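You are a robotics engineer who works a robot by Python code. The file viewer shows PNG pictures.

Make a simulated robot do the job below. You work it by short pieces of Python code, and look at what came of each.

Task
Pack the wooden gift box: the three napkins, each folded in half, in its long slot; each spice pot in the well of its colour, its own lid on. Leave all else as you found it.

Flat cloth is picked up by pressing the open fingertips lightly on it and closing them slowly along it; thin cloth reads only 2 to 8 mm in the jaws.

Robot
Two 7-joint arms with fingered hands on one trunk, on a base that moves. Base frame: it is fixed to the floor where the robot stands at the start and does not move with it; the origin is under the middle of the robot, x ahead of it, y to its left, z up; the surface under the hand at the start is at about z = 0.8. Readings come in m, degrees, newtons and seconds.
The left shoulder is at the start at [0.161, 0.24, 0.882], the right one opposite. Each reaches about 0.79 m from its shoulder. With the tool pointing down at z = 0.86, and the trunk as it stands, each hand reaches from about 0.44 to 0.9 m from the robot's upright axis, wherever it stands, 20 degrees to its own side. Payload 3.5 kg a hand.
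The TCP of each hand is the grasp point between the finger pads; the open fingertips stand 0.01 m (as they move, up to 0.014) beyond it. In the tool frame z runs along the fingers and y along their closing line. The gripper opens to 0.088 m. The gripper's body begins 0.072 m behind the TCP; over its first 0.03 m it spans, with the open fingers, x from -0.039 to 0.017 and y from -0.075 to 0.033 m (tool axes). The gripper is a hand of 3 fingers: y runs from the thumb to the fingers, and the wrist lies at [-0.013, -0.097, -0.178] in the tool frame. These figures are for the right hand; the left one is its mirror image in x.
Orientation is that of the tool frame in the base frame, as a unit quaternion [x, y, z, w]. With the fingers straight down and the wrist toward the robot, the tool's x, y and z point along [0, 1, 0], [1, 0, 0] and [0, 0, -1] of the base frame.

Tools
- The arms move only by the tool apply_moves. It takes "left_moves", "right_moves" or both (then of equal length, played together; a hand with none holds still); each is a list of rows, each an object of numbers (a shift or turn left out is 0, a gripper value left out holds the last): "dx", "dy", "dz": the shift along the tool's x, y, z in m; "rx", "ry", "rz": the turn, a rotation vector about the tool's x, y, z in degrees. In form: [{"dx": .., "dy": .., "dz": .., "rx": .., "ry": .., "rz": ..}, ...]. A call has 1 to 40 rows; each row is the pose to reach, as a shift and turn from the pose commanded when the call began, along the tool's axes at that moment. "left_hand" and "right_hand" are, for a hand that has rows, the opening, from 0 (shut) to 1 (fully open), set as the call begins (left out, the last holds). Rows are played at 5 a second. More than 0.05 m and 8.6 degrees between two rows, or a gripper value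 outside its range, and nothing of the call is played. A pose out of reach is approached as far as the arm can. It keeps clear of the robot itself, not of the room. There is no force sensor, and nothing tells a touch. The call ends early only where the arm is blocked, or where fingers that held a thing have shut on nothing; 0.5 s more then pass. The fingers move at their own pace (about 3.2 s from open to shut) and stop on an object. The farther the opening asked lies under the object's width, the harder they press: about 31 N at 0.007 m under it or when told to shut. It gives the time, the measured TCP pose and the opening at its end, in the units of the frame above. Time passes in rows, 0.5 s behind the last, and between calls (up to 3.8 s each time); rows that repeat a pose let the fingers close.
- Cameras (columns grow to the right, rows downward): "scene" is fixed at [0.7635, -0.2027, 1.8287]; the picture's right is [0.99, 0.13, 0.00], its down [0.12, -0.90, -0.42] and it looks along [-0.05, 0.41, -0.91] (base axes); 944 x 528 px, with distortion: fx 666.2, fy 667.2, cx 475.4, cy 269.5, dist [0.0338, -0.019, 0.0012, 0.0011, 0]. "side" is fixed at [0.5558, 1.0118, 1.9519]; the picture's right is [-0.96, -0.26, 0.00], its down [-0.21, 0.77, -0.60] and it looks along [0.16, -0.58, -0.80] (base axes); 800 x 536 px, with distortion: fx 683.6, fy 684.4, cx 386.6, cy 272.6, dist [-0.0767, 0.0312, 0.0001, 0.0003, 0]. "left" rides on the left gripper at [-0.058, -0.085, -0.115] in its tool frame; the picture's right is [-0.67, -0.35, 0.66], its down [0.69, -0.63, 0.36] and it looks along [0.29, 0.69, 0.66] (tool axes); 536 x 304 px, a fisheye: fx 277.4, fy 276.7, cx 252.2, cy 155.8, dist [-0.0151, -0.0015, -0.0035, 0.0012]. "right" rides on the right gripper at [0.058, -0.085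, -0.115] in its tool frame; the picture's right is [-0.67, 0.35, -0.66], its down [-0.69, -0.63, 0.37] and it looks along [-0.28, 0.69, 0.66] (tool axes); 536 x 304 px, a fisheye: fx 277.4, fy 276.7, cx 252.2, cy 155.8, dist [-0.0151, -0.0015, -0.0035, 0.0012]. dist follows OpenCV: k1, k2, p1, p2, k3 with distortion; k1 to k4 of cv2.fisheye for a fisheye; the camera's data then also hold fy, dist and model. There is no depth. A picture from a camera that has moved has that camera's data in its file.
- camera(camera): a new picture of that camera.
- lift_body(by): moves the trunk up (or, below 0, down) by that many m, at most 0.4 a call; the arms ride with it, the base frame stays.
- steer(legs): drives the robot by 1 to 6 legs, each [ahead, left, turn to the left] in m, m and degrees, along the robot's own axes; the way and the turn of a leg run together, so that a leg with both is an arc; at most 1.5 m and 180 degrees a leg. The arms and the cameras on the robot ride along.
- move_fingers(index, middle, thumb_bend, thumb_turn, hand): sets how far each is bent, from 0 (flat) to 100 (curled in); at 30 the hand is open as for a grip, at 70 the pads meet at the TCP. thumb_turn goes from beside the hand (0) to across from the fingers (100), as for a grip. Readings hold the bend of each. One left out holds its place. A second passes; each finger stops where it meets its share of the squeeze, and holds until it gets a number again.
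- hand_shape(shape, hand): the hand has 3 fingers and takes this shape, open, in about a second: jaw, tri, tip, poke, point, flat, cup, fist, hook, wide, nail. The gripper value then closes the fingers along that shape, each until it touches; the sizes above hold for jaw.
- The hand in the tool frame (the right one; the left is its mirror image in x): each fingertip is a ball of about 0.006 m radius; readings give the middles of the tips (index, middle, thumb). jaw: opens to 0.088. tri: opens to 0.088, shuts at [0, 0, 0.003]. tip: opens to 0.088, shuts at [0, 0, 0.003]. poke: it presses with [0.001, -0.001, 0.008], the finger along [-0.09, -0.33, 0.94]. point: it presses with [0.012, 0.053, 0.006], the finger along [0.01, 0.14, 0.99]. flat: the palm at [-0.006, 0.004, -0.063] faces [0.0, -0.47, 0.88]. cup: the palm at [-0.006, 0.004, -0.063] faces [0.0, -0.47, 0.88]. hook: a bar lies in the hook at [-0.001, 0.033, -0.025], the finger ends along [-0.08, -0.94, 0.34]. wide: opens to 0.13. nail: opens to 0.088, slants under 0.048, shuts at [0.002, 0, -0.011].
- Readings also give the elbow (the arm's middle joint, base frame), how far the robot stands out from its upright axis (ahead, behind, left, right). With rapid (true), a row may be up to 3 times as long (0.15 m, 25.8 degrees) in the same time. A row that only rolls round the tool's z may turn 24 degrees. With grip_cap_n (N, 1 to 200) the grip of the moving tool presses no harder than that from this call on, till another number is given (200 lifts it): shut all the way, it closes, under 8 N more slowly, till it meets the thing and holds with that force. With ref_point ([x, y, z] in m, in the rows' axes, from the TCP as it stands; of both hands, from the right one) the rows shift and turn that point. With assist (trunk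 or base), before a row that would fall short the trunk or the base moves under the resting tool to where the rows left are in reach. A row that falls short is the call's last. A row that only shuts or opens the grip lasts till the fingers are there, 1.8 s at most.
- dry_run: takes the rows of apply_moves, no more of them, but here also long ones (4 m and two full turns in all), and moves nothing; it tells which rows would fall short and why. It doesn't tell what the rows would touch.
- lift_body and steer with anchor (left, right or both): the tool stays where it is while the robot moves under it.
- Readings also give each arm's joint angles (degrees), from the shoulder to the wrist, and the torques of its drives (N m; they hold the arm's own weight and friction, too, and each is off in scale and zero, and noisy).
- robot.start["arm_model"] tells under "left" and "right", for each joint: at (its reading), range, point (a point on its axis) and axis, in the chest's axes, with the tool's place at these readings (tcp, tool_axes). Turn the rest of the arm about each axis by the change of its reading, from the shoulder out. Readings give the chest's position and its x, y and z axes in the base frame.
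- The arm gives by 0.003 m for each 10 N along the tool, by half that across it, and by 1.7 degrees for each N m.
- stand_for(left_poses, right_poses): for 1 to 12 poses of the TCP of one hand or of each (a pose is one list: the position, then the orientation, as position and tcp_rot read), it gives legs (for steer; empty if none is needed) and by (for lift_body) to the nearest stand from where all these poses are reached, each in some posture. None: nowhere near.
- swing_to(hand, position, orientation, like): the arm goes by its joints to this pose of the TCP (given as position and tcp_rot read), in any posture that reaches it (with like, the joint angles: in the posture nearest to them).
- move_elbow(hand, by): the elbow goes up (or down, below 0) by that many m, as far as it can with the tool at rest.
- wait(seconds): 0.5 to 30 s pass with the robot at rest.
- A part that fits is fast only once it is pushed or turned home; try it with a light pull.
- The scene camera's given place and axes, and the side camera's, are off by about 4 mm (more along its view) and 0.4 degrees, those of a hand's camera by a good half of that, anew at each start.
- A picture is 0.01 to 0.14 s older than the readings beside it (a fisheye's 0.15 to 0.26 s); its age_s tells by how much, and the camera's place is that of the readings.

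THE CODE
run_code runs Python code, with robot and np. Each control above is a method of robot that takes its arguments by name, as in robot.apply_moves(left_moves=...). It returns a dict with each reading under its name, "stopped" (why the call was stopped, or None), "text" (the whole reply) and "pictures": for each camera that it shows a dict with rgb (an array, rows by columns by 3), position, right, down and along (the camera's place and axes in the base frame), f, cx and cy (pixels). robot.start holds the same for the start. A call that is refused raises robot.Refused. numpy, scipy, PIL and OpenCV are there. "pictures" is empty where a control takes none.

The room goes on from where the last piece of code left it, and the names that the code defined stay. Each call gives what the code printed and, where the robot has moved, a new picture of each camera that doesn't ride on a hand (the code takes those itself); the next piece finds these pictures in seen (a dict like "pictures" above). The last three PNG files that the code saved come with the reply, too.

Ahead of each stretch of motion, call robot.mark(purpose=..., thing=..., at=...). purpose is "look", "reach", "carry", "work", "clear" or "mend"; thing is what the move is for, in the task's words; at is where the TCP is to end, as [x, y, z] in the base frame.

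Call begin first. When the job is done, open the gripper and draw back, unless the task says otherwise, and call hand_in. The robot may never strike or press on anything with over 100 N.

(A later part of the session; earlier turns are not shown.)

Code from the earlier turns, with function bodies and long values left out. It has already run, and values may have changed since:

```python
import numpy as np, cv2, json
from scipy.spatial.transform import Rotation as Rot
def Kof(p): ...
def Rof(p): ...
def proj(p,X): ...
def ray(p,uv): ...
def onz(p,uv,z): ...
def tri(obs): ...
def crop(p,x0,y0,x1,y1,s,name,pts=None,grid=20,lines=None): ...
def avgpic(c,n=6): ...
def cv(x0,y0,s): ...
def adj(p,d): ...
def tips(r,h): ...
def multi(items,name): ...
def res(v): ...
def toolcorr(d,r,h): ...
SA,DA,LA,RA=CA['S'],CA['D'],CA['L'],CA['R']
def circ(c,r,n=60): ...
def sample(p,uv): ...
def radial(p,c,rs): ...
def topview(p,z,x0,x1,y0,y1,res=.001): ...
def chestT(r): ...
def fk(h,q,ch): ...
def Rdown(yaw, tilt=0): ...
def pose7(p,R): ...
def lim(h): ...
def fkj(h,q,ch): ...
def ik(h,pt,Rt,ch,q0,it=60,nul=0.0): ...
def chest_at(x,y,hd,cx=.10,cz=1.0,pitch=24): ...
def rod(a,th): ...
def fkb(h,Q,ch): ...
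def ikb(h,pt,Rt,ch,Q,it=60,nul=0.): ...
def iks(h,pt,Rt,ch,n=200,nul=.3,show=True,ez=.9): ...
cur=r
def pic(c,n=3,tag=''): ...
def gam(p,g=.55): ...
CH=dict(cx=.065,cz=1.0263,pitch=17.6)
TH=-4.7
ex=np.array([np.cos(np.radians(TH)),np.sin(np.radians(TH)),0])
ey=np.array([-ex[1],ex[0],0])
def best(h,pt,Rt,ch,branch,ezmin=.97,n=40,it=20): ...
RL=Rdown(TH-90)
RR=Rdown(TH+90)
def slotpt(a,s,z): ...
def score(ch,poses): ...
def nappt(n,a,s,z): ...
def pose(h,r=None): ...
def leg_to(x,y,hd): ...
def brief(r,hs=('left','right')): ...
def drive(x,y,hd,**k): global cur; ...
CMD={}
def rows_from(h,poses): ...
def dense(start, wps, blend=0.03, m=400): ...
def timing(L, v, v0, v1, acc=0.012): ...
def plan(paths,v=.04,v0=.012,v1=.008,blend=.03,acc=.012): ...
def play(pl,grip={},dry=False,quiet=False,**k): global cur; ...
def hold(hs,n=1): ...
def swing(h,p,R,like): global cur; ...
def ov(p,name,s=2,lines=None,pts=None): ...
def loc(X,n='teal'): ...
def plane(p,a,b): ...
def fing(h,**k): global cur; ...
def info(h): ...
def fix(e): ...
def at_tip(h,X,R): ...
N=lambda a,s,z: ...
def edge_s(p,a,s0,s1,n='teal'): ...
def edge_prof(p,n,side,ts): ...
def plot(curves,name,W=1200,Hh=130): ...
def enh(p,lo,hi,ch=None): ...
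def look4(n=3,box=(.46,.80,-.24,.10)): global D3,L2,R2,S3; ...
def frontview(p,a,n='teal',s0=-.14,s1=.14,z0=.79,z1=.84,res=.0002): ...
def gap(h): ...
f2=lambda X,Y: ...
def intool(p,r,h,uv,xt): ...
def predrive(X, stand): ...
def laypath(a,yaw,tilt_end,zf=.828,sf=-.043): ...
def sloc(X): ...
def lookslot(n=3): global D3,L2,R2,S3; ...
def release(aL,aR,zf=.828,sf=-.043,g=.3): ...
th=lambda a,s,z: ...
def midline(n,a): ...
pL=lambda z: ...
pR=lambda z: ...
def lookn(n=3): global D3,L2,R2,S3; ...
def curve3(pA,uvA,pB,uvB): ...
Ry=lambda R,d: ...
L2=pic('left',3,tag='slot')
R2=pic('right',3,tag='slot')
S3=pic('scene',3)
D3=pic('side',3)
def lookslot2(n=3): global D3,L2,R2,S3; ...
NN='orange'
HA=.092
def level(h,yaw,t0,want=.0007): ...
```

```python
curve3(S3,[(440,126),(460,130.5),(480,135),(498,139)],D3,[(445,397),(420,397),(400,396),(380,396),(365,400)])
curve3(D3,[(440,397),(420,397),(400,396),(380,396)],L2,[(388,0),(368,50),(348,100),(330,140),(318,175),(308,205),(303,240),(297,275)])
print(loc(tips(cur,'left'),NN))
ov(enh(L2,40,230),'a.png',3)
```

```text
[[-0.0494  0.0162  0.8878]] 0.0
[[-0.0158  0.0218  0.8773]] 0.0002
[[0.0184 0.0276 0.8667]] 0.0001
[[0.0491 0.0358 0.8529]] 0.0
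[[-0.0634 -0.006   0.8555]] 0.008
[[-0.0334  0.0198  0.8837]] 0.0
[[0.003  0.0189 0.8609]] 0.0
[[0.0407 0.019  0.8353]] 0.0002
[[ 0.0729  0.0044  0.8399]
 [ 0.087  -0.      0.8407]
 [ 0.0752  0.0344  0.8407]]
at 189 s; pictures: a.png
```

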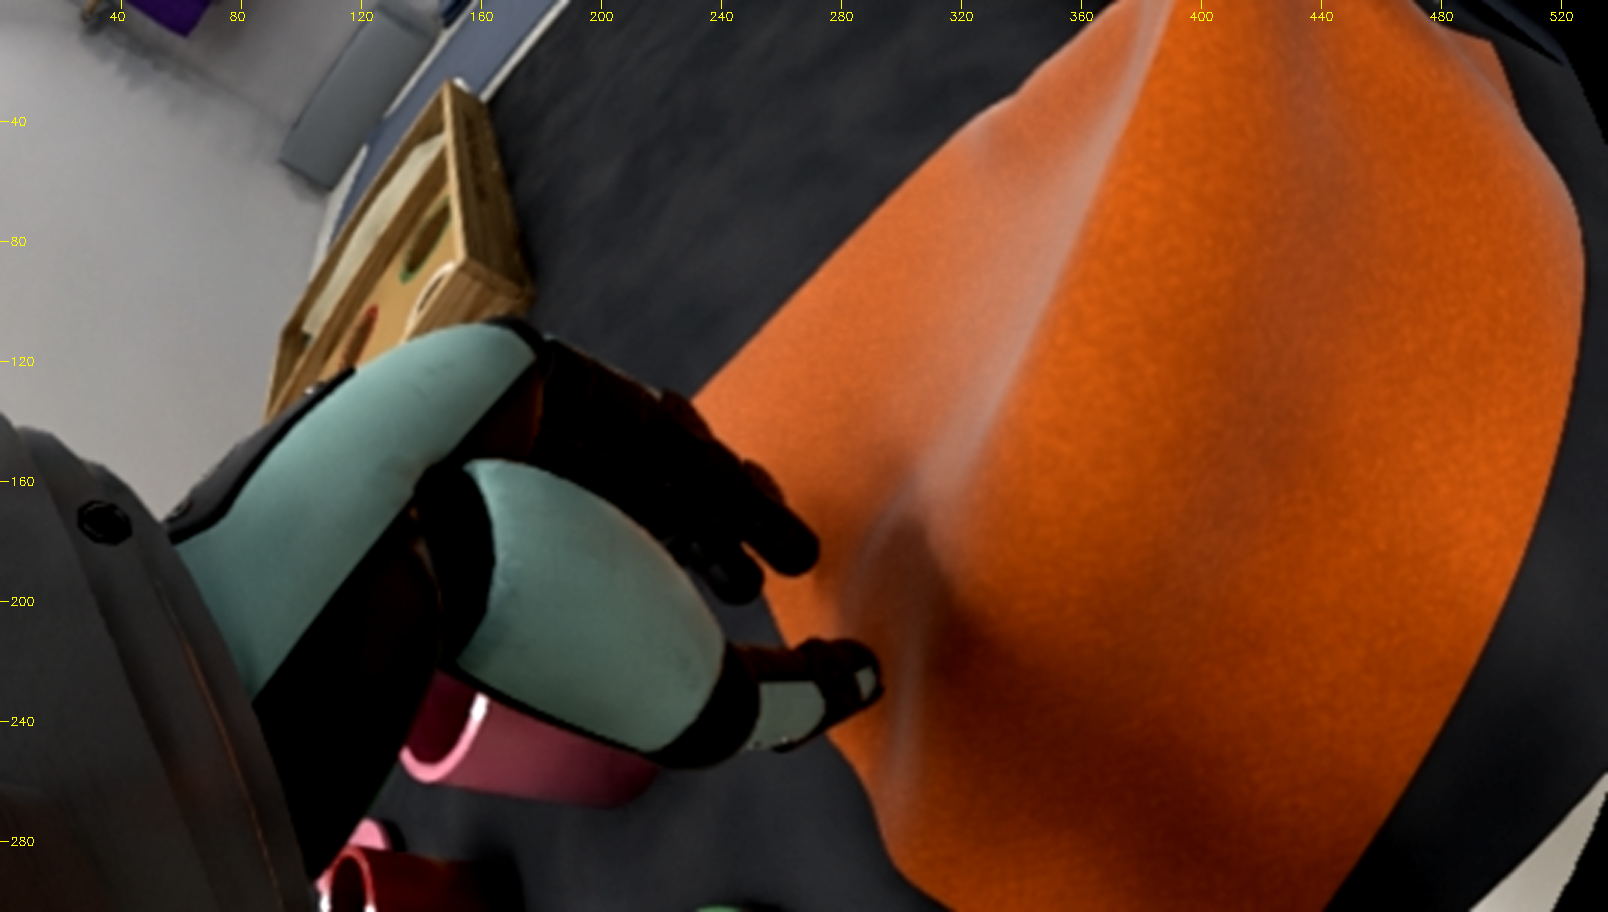

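```python
RLt=Ry(Rdown(TH-90,0),-13); print(RLt[:,2].round(2))
PL=N(.054,.022,.8142)
pl=plan({'left':[(PL-RLt[:,2]*.034,RLt),(PL,RLt)]},v=.011,v0=.008,v1=.004,acc=.004,blend=.008)
robot.mark(purpose='reach',thing='orange napkin',at=[float(v) for v in PL])
play(pl,grip={'left':.42}); info('left')
lookn()
multi([(enh(S3,20,200),380,90,570,250,4),(enh(L2,20,220),200,80,460,304,4)],'a.png')
```

```text
[-0.22  0.02 -0.97]
t 192.1 stopped None base [0.1516, 0.5191, -20.2] chest [0.2114, 0.501, 1.0278]
  left [0.7212 0.4783 0.8135] yaw -95.0 z [-0.226  0.02  -0.974] open 0.0343 bend [53.0, 53.0, 55.0, 100.0] q [69.6, 57.4, -41.3, 90.4, 130.0, -88.9, -4.5] elb [0.618, 0.806, 0.947]
left t 192.1 None [0.7212, 0.4783, 0.8135] open 0.0343 [53.0, 53.0, 55.0, 100.0] tips [[0.0474, -0.0033, 0.8104], [0.0619, -0.0026, 0.809], [0.0533, 0.0465, 0.8109]] tq [12.44, 5.77, 6.0, 1.82]
at 192 s; pictures: scene, side, b.png, c.png, a.png
```

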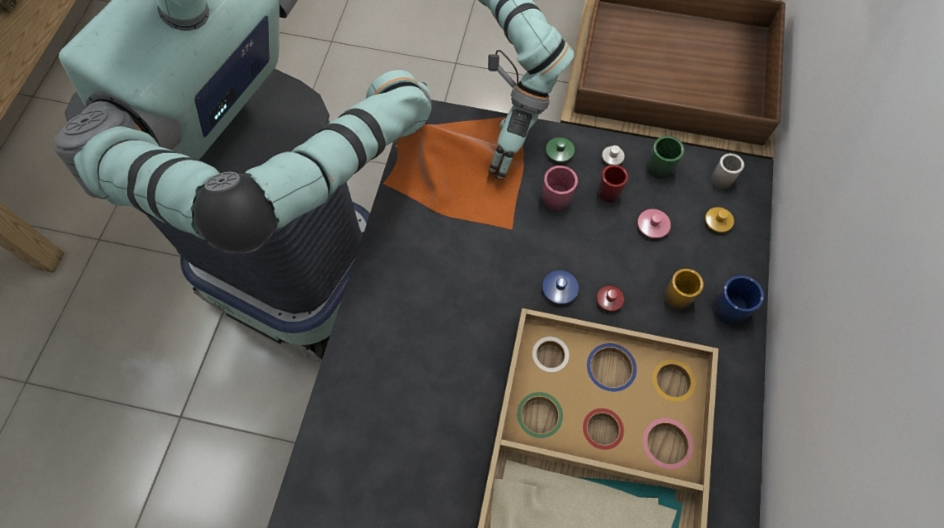

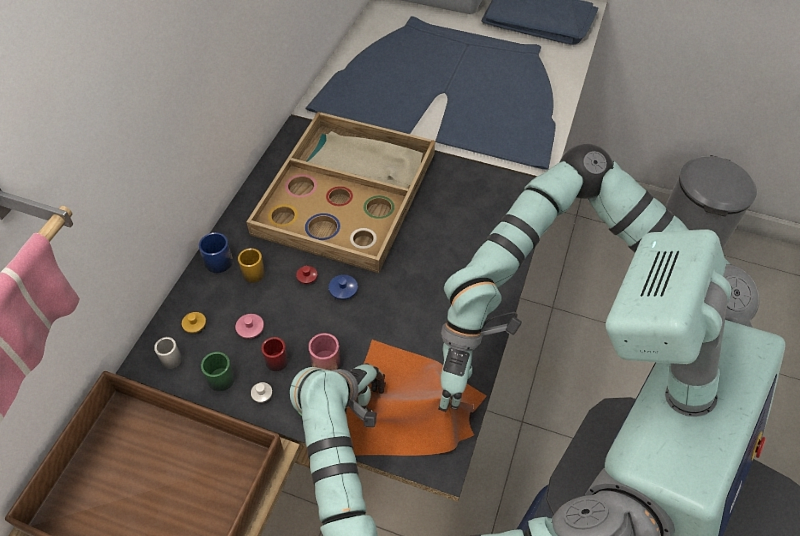

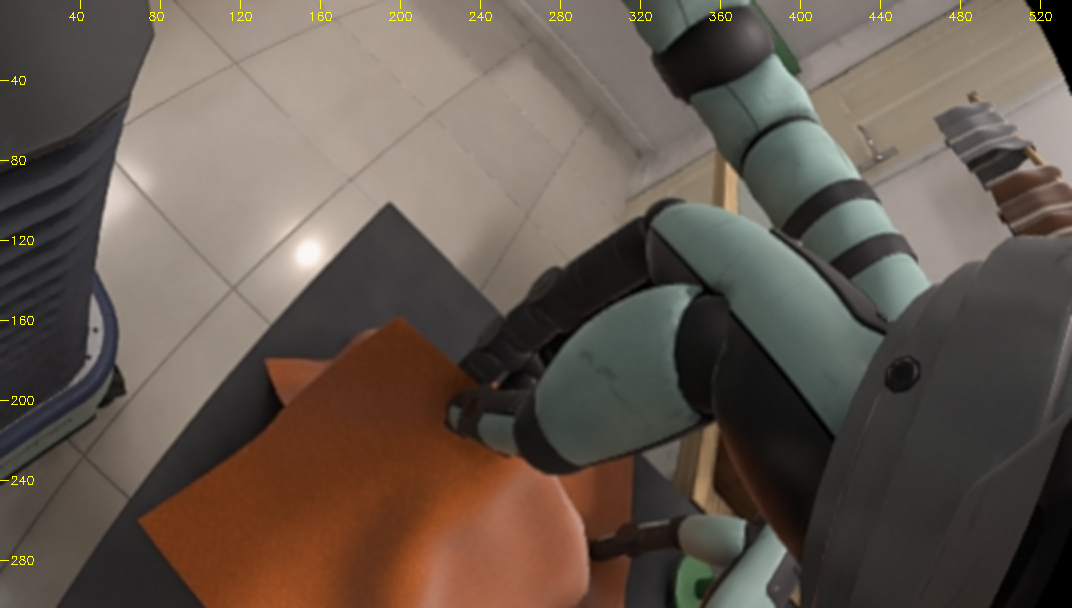

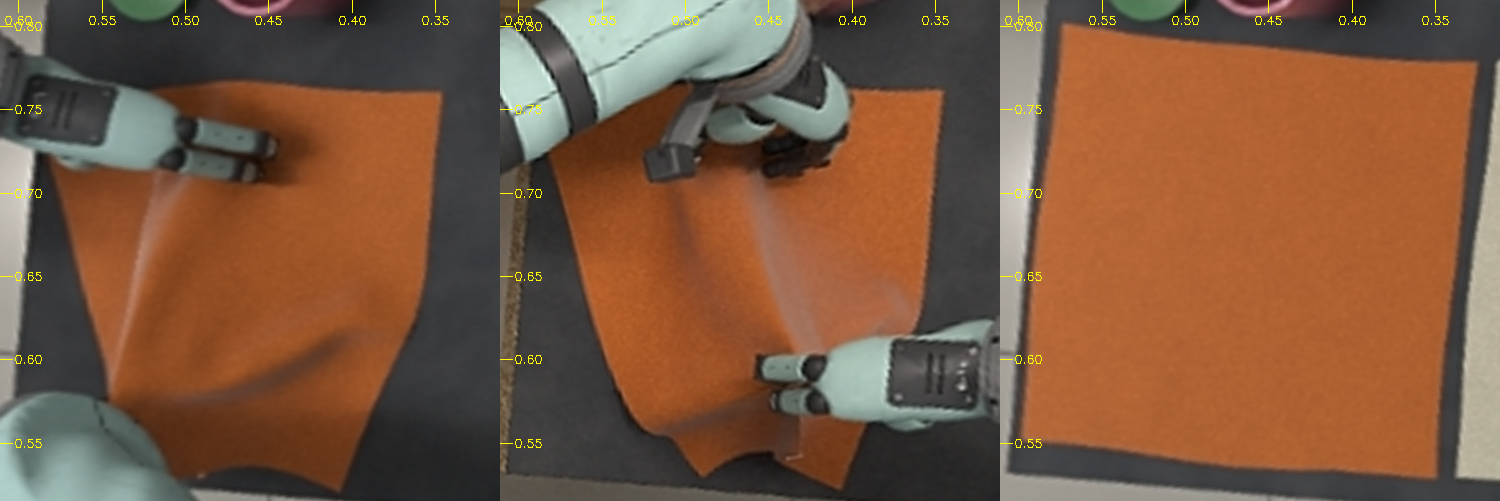

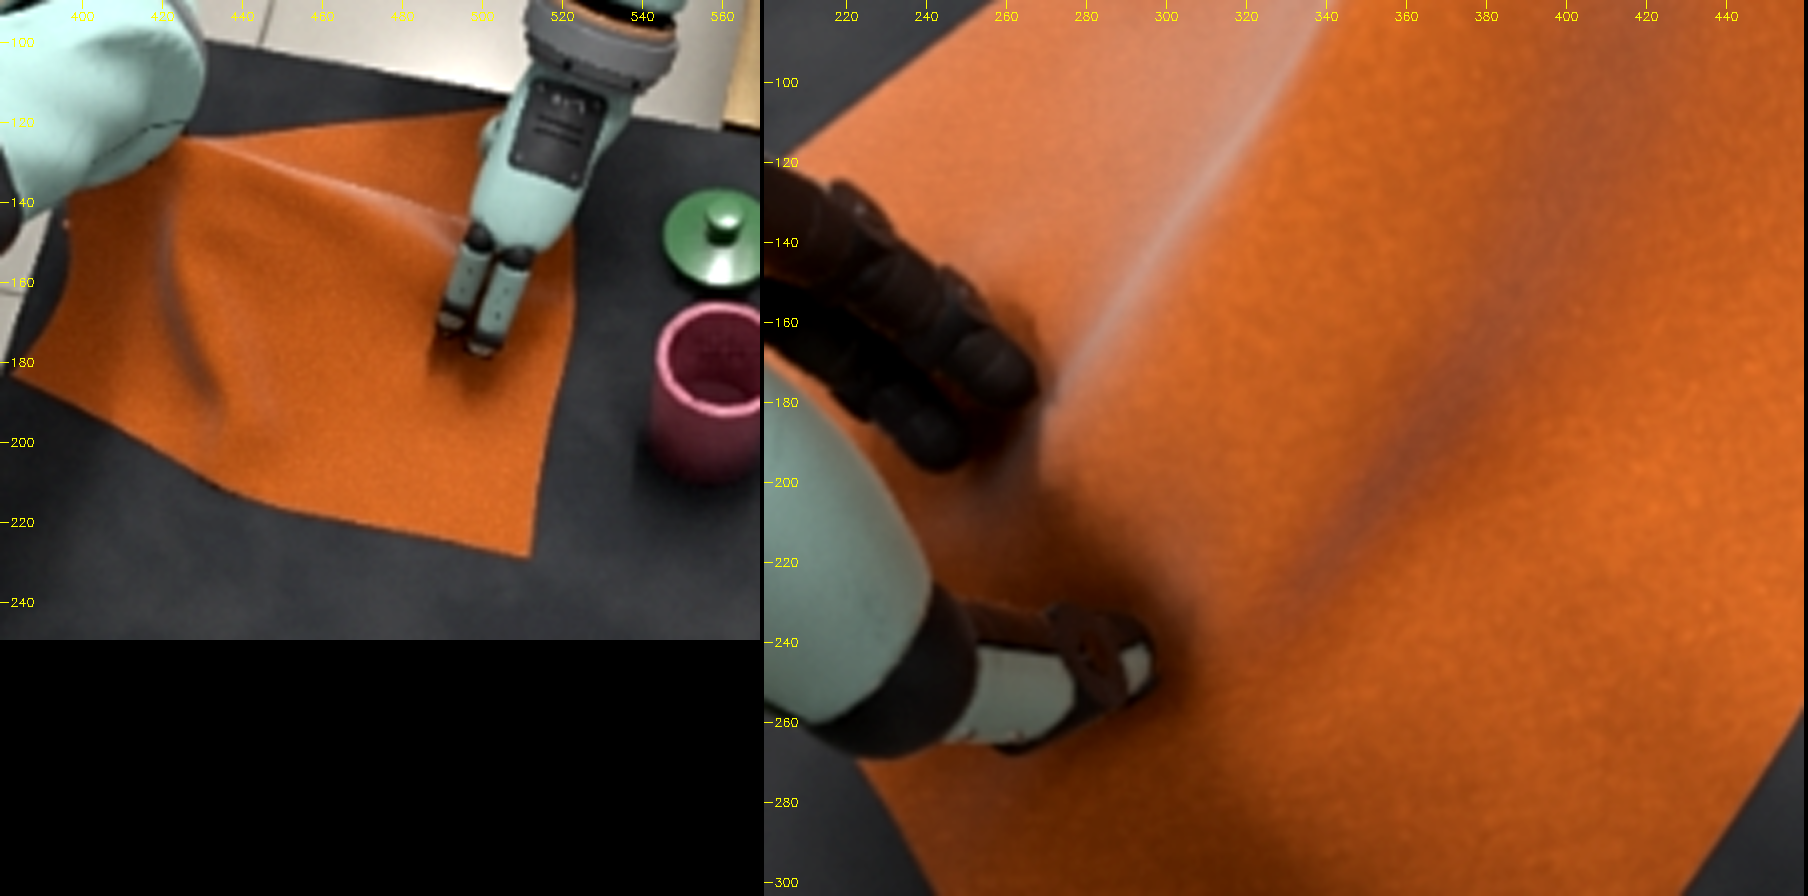

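```python
PL=N(.054,.021,.8122)
robot.mark(purpose='work',thing='orange napkin',at=[float(v) for v in PL])
play({'left':[(PL,RLt)]},quiet=True)
fing('left',index=63,middle=62,thumb_bend=65); print(gap('left'))
lookn()
multi([(enh(R2,20,200),230,200,380,304,5),(enh(L2,20,220),200,120,380,304,5)],'a.png')
```

```text
left t 193.6 None [0.721, 0.4778, 0.8121] open 0.0116 [63.0, 64.0, 65.0, 100.0] tips [[0.0479, 0.008, 0.8091], [0.0607, 0.0092, 0.8072], [0.0514, 0.0337, 0.8091]] tq [12.97, 6.24, 5.62, 1.35]
[25.9 26.2]
at 194 s; pictures: scene, side, b.png, c.png, a.png
```

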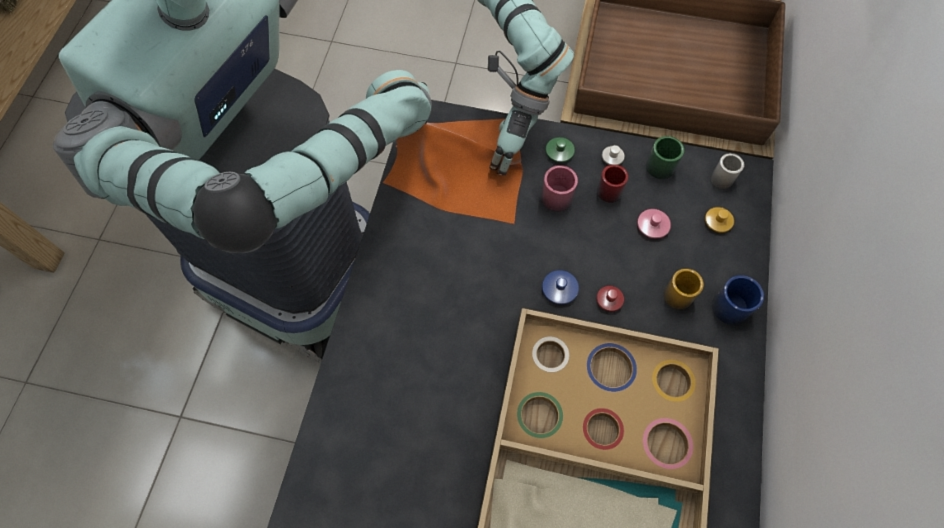

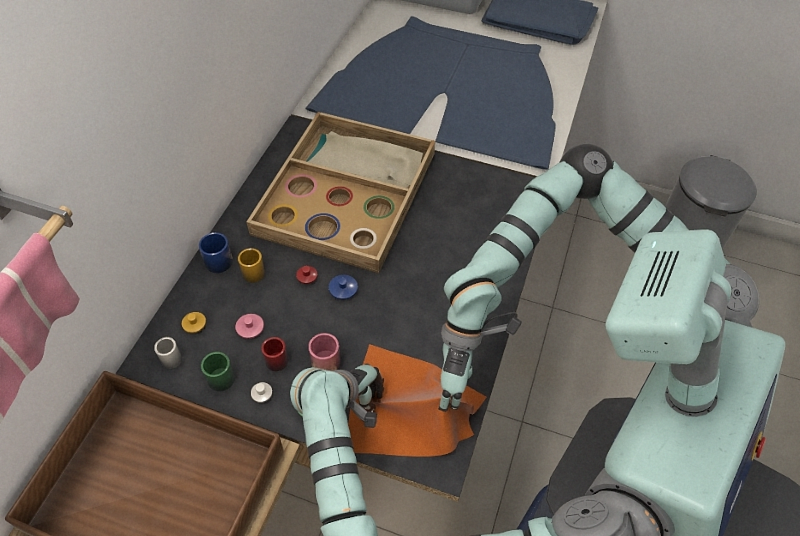

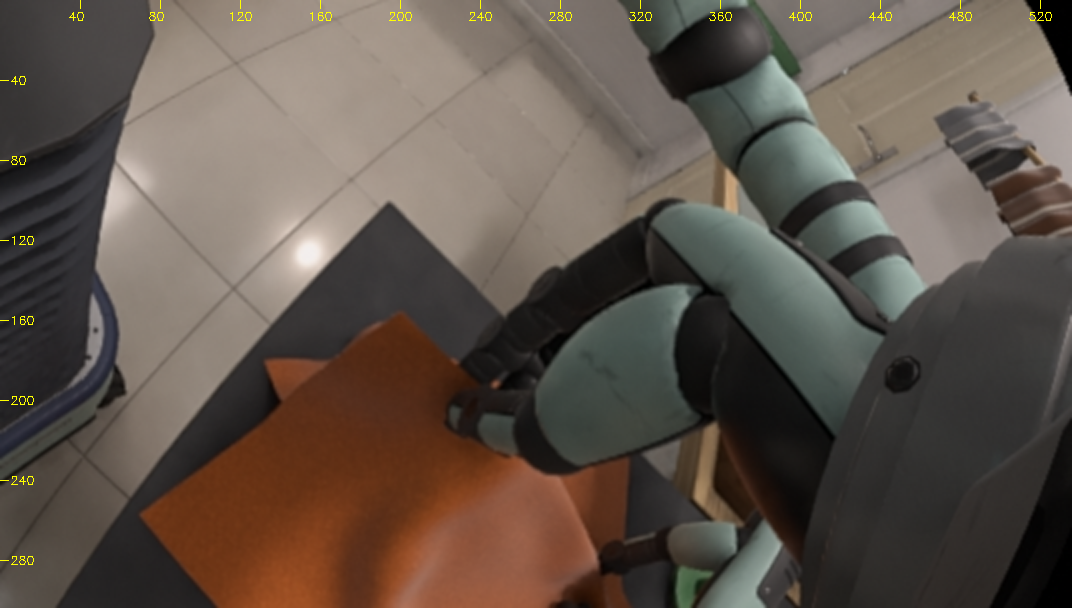

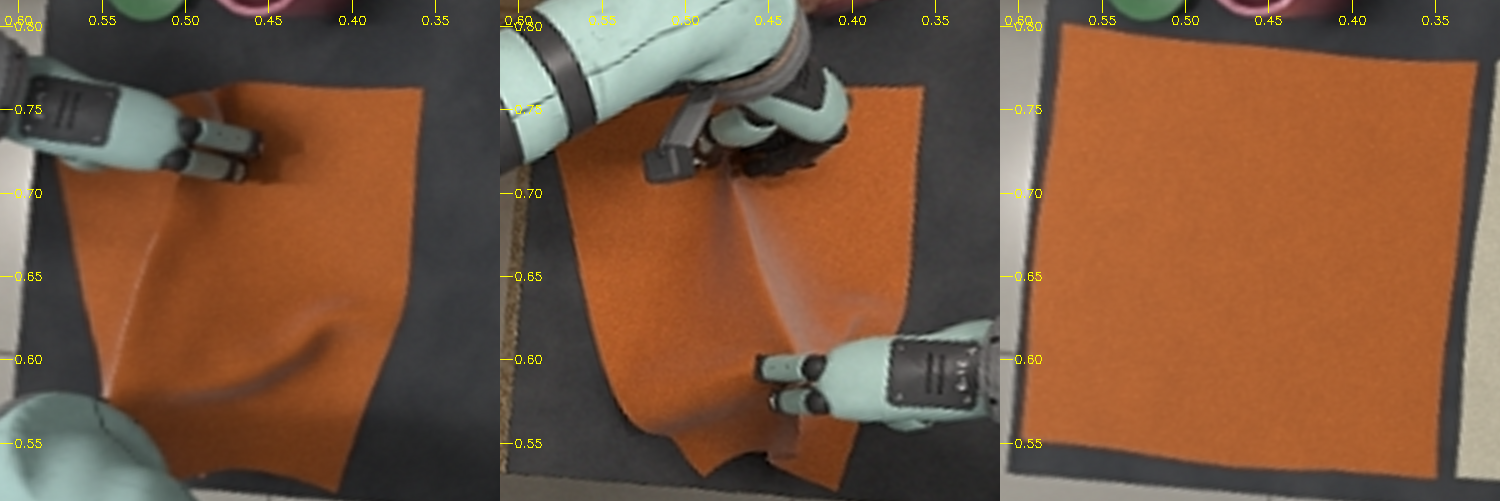

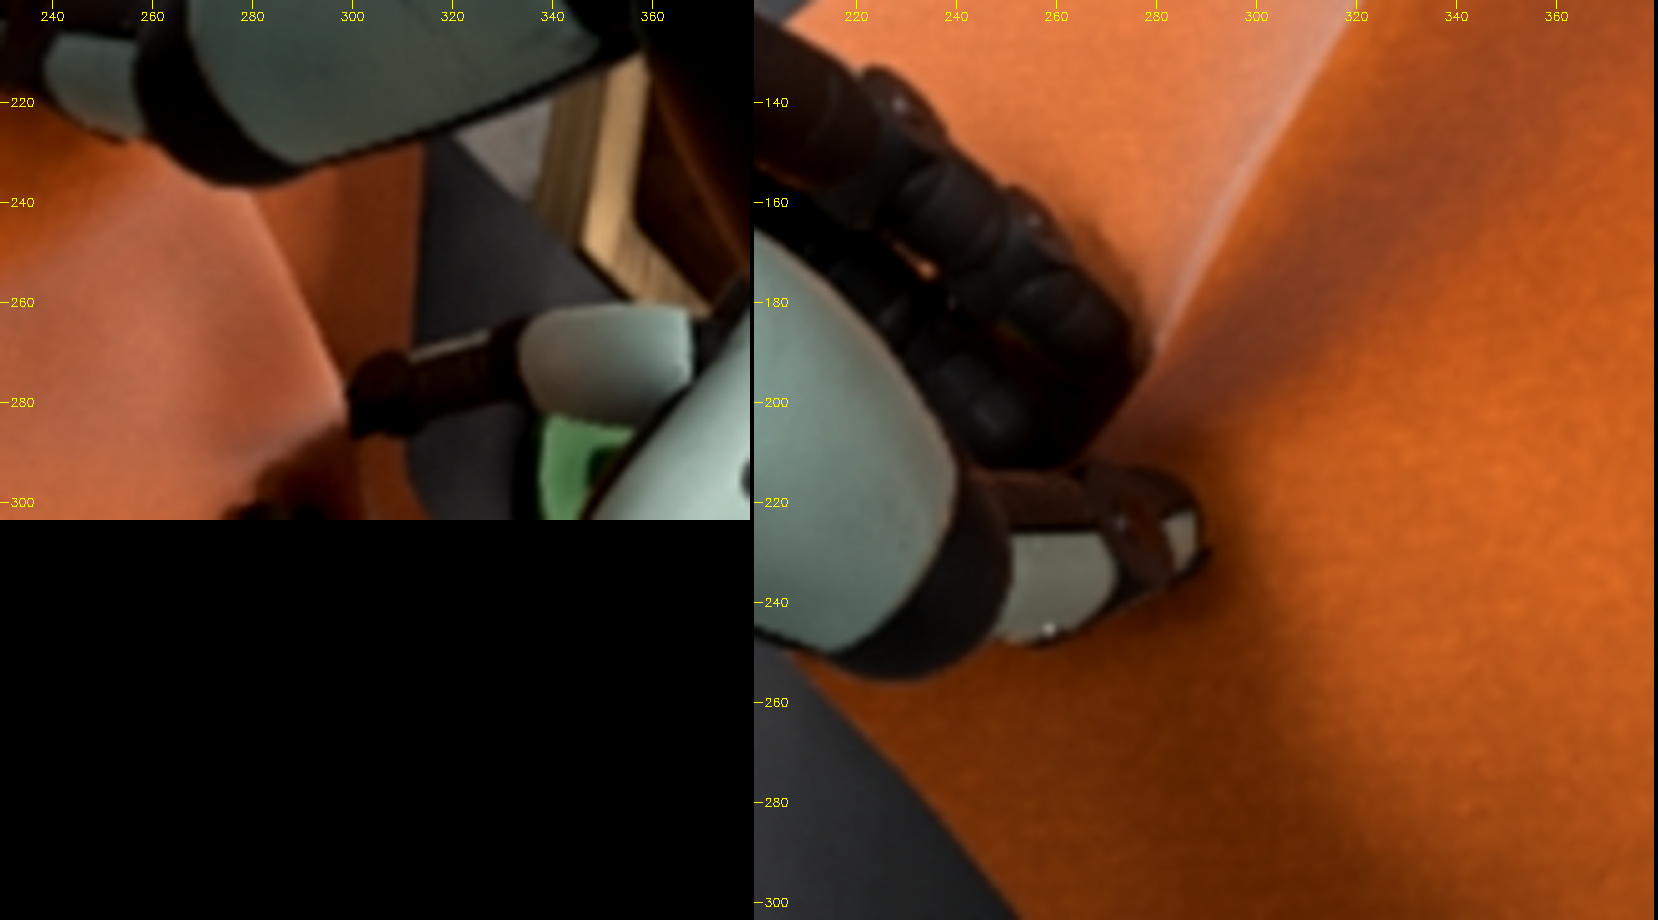

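```python
fing('left',index=71,middle=69,thumb_bend=76); print(gap('left'))
lookn()
multi([(enh(R2,20,200),230,200,380,304,5),(enh(L2,20,220),200,120,380,304,5)],'a.png')
```

```text
left t 194.6 None [0.7209, 0.4774, 0.8124] open 0.0 [66.0, 69.0, 73.0, 100.0] tips [[0.0462, 0.012, 0.8095], [0.0623, 0.0135, 0.8072], [0.0502, 0.0244, 0.8114]] tq [12.19, 6.8, 5.25, 1.26]
[13.2 16.8]
at 195 s; pictures: scene, side, b.png, c.png, a.png
```

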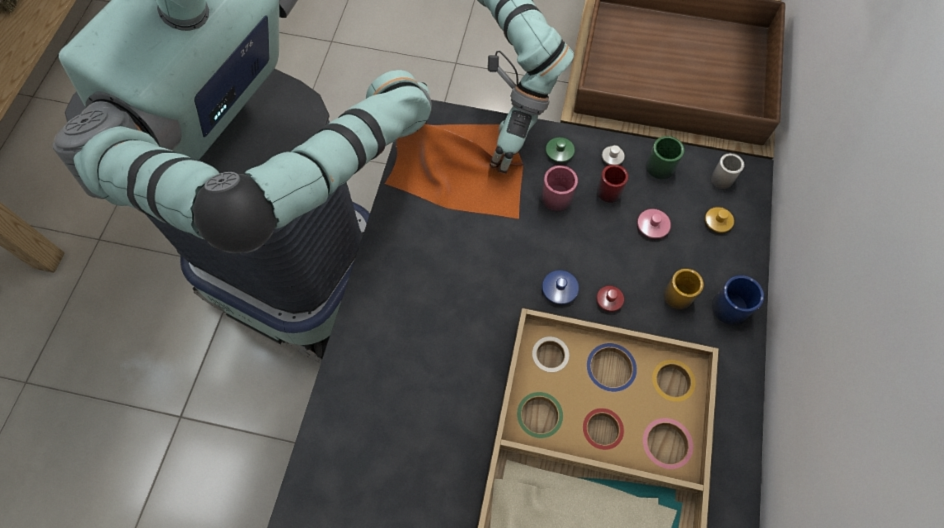

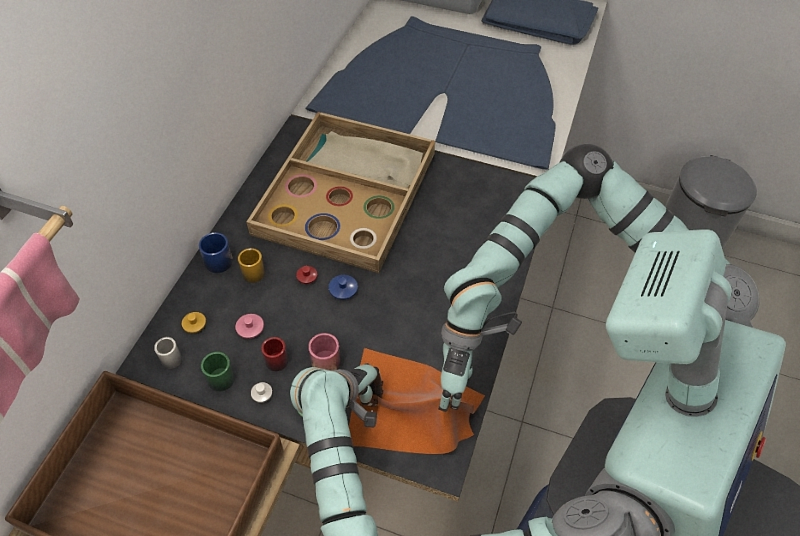

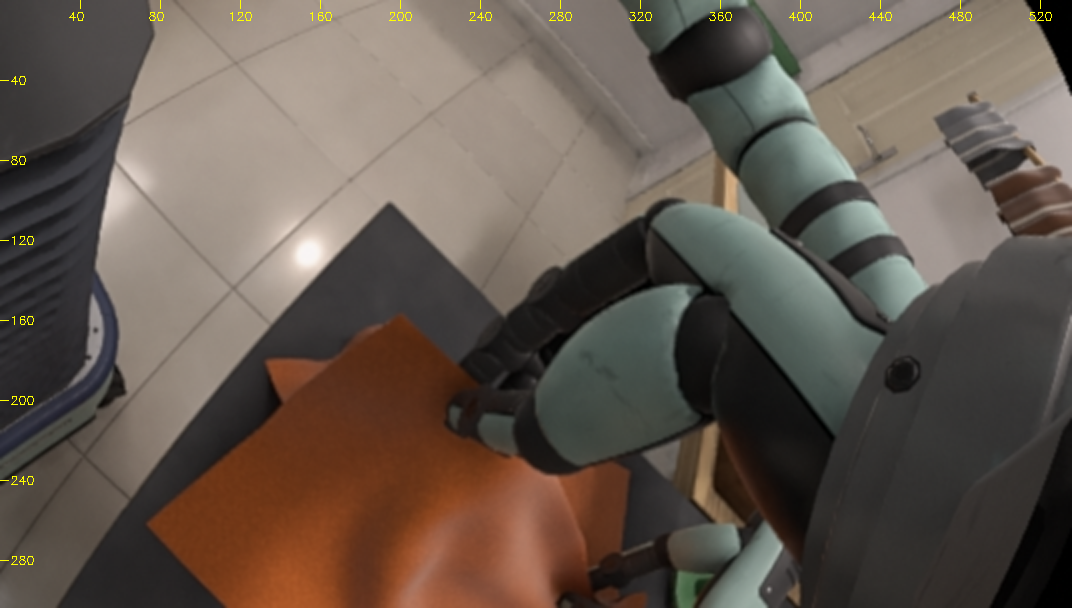

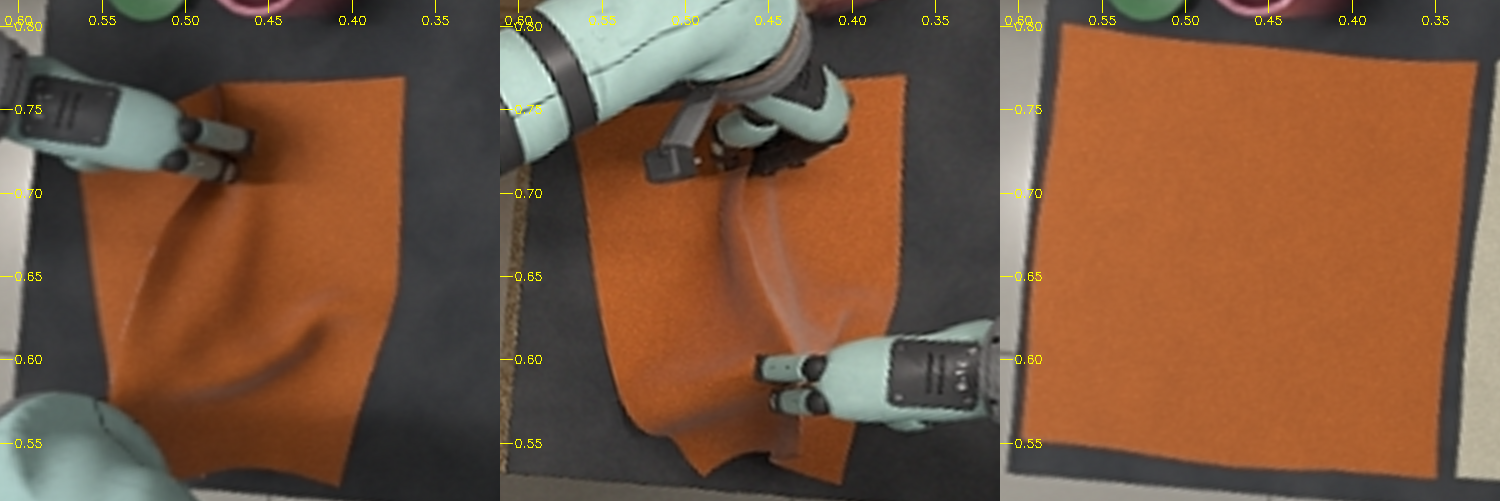

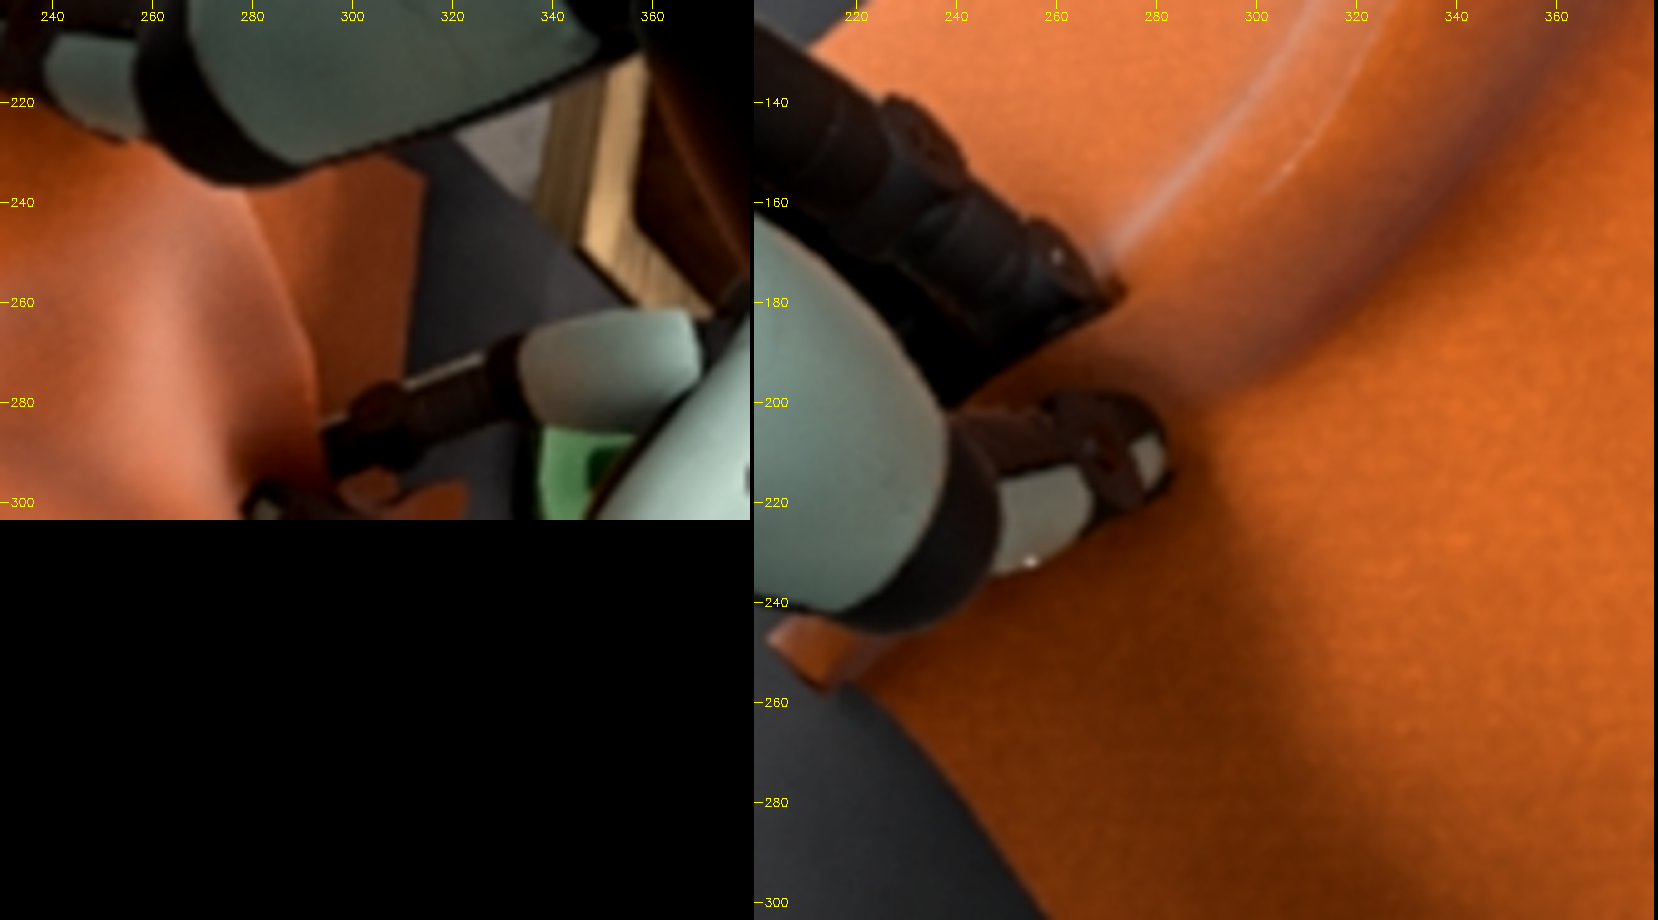

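```python
aL,aR=.072,-.089
for st in [(.305,-.05,-20),(.305,0,-20),(.31,.04,-20),(.315,.07,-20),(.315,.07,-25),(.31,.04,-25)]:
    ch=chest_at(*st,**CH)
    P=[(.125,1.0),(.05,.915),(-.03,.835)]
    print(st,score(ch,[('right',1,slotpt(aR,s,z),Rdown(TH+90,8)) for s,z in P]),score(ch,[('left',-1,slotpt(aL,s,z),Rdown(TH-90,t)) for (s,z),t in zip(P,(0,0,10))]),predrive(slotpt(aL,.125,1.0),st).round(3))
print(onz(SA,[(574,112),(595,0),(779,122)],.88).round(3),onz(DA,[(281,433),(104,374)],.88).round(3))
```

```text
(0.305, -0.05, -20) [37, 49, 58] [25, 39, 32] [0.848 0.566 1.   ]
(0.305, 0, -20) [44, 55, 63] [31, 46, 35] [0.848 0.516 1.   ]
(0.31, 0.04, -20) [50, 59, 63] [35, 50, 41] [0.842 0.476 1.   ]
(0.315, 0.07, -20) [54, 62, 62] [38, 50, 40] [0.837 0.446 1.   ]
(0.315, 0.07, -25) [47, 56, 63] [34, 49, 41] [0.841 0.506 1.   ]
(0.31, 0.04, -25) [42, 53, 60] [31, 44, 38] [0.844 0.536 1.   ]
[[0.844 0.547 0.88 ]
 [0.864 0.812 0.88 ]
 [1.194 0.571 0.88 ]] [[0.843 0.609 0.88 ]
 [1.188 0.59  0.88 ]]
at 195 s; pictures: none, as the robot has not moved
```

```python
ST2=(.315,.07,-20)
dh=cur['robot x, y, heading'][2]-ST2[2]; Zc=Rot.from_euler('z',dh,degrees=True).as_matrix()
eL_,eR_=predrive(slotpt(aL,.128,1.005),ST2),predrive(slotpt(aR,.128,1.005),ST2)
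robot.mark(purpose='carry',thing='orange napkin',at=[float(v) for v in slotpt(aL,-.03,.835)])
p1=plan({'left':[(N(.068,.014,.96),RL)],'right':[(N(-.0925,.009,.96),RR)]},v=.016,v0=.005,v1=.016,acc=.004)
sv=dict(CMD); CMD['left'],CMD['right']=p1['left'][-1],p1['right'][-1]
p2=plan({'left':[(N(.078,.012,.995),RL),(eL_,Zc@RL)],'right':[(N(-.083,.009,.995),RR),(eR_,Zc@RR)]},v=.018,v0=.016,v1=.007,acc=.004,blend=.025)
CMD.update(sv); pl={h:p1[h]+p2[h] for h in p1}
print([round(np.linalg.norm(a[0]-b[0]),4) for a,b in zip(pl['left'],pl['right'])])
play(pl); print(gap('left'),gap('right'))
L2=pic('left',3,tag=NN);R2=pic('right',3,tag=NN);S3=pic('scene',3);D3=pic('side',3)
ov(gam(L2,.8),'a.png'); ov(gam(R2,.8),'b.png'); multi([(S3,420,60,660,230,4),(D3,250,290,450,450,4)],'c.png')
```

```text
[np.float64(0.1626), np.float64(0.1614), np.float64(0.1601), np.float64(0.1586), np.float64(0.1574), np.float64(0.1568), np.float64(0.1566), np.float64(0.1569), np.float64(0.1576), np.float64(0.1589), np.float64(0.1606), np.float64(0.1608), np.float64(0.1609), np.float64(0.161), np.float64(0.161), np.float64(0.161), np.float64(0.161), np.float64(0.161), np.float64(0.161), np.float64(0.161), np.float64(0.161)]
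t 199.3 stopped None base [0.1516, 0.5191, -20.2] chest [0.212, 0.5007, 1.0277]
  left [0.8374 0.4483 1.0045] yaw -94.7 z [ 0. -0. -1.] open 0.0 bend [66.0, 69.0, 73.0, 100.0] q [102.3, 48.6, -42.8, 53.6, 136.9, -109.9, -8.2] elb [0.647, 0.707, 1.068]
  right [0.6772 0.4622 1.0053] yaw 85.2 z [-0.002  0.004 -1.   ] open 0.0 bend [67.0, 67.0, 72.0, 100.0] q [131.3, 30.4, -88.4, 67.2, -57.0, 75.5, 110.8] elb [0.45, 0.188, 1.169]
[13.2 16.8] [12.9 15.8]
at 199 s; pictures: scene, side, a.png, b.png, c.png
```

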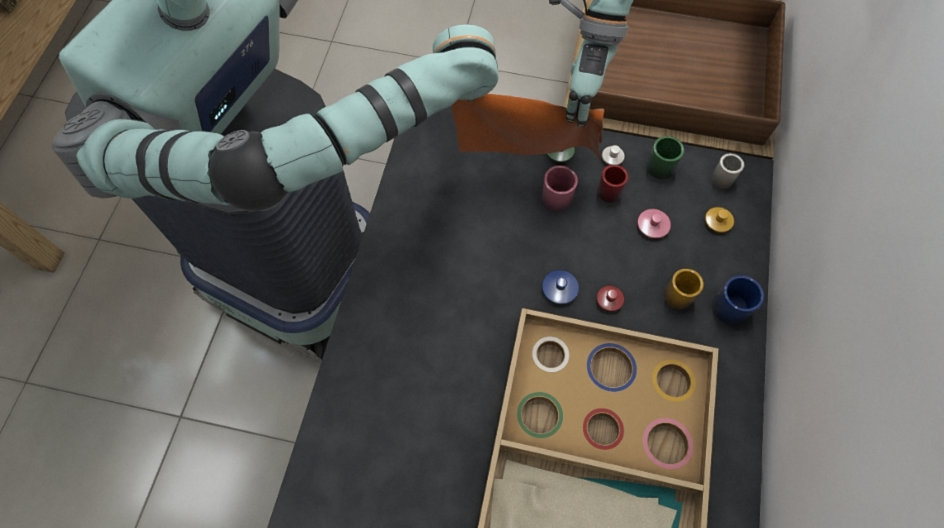

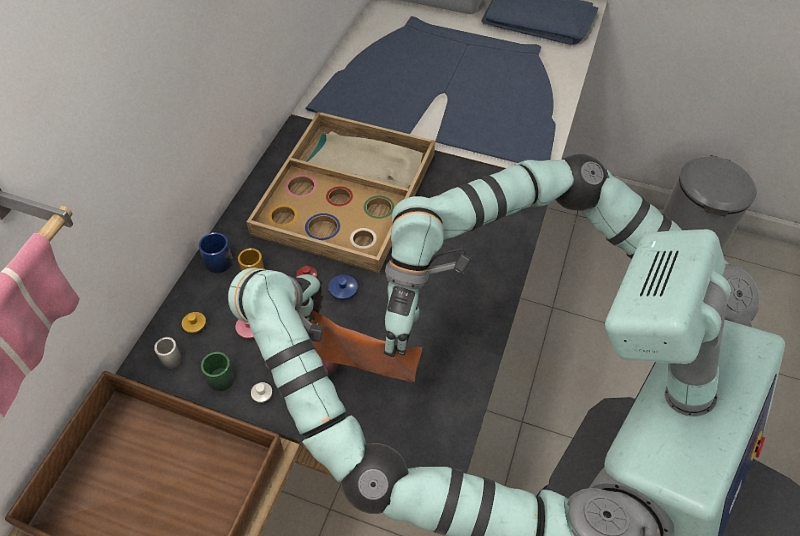

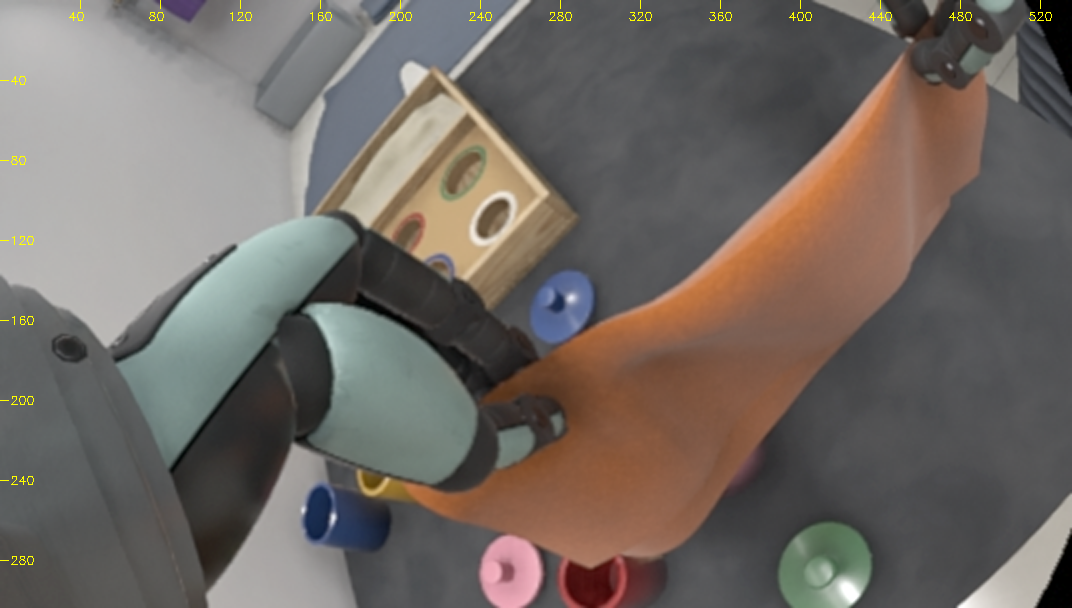

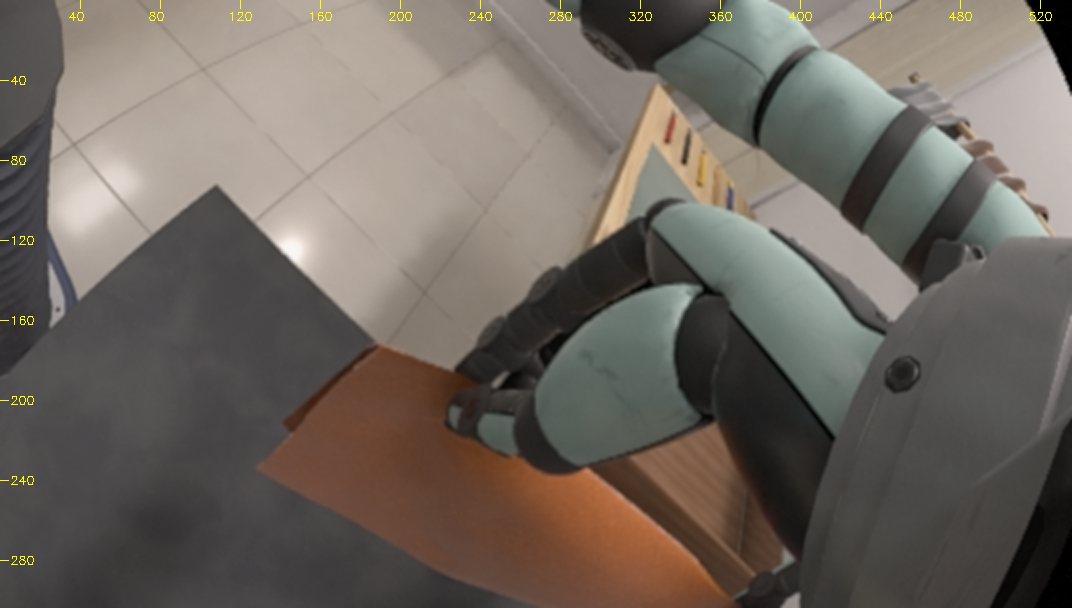

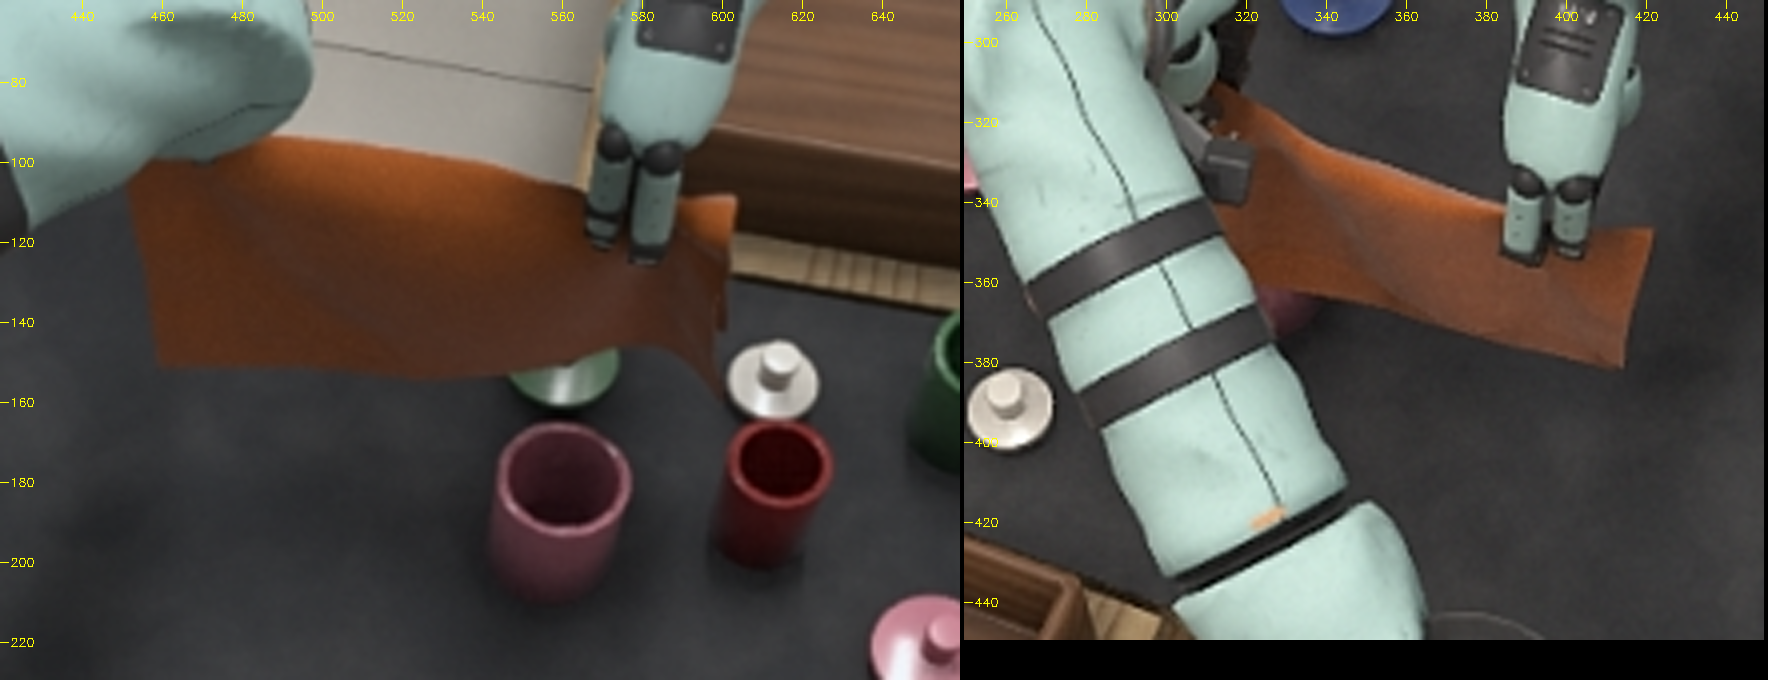

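```python
pRr,pLl=pose('right')[0],pose('left')[0]
def rel(X,p): d=X-p; return np.array([d@ex,d@ey,d[2]]).round(4)
for nm,o,p in [('near_m',[(S3,(459,151)),(R2,(128,233))],pRr),('near_m2',[(S3,(459,151)),(D3,(414,381.5))],pRr),('near_p',[(R2,(143,211)),(D3,(414,381.5))],pRr),('near_p2',[(R2,(143,211)),(L2,(489,87))],pRr),('crest',[(R2,(189,173)),(D3,(421.5,346.5))],pRr),('far_p',[(S3,(600.5,142)),(L2,(295,284))],pLl),('far_m',[(S3,(600.5,160)),(L2,(295,284))],pLl),('far crest',[(S3,(603,109)),(L2,(203,245))],pLl)]:
    X,e=tri(o); print(nm,rel(X,p),np.round(e,4))
multi([(enh(D3,20,160),380,335,430,395,10),(enh(R2,20,160),110,160,210,250,7),(enh(L2,40,190),430,50,510,150,6)],'a.png')
```

```text
near_m [-0.0211 -0.0156 -0.137 ] [0.0004 0.0004]
near_m2 [-0.022  -0.0149 -0.1381] [0.001 0.001]
near_p [-2.660e-02  1.000e-04 -1.082e-01] [0.0004 0.0004]
near_p2 [-0.027   0.0005 -0.1073] [0.001 0.001]
crest [-0.0332 -0.0094 -0.0023] [0.0008 0.0008]
far_p [ 0.05    0.0181 -0.0852] [0.0011 0.0011]
far_m [ 0.0612  0.0071 -0.1146] [0.0058 0.0058]
far crest [0.0378 0.0022 0.0164] [0.0009 0.0009]
at 199 s; pictures: a.png
```

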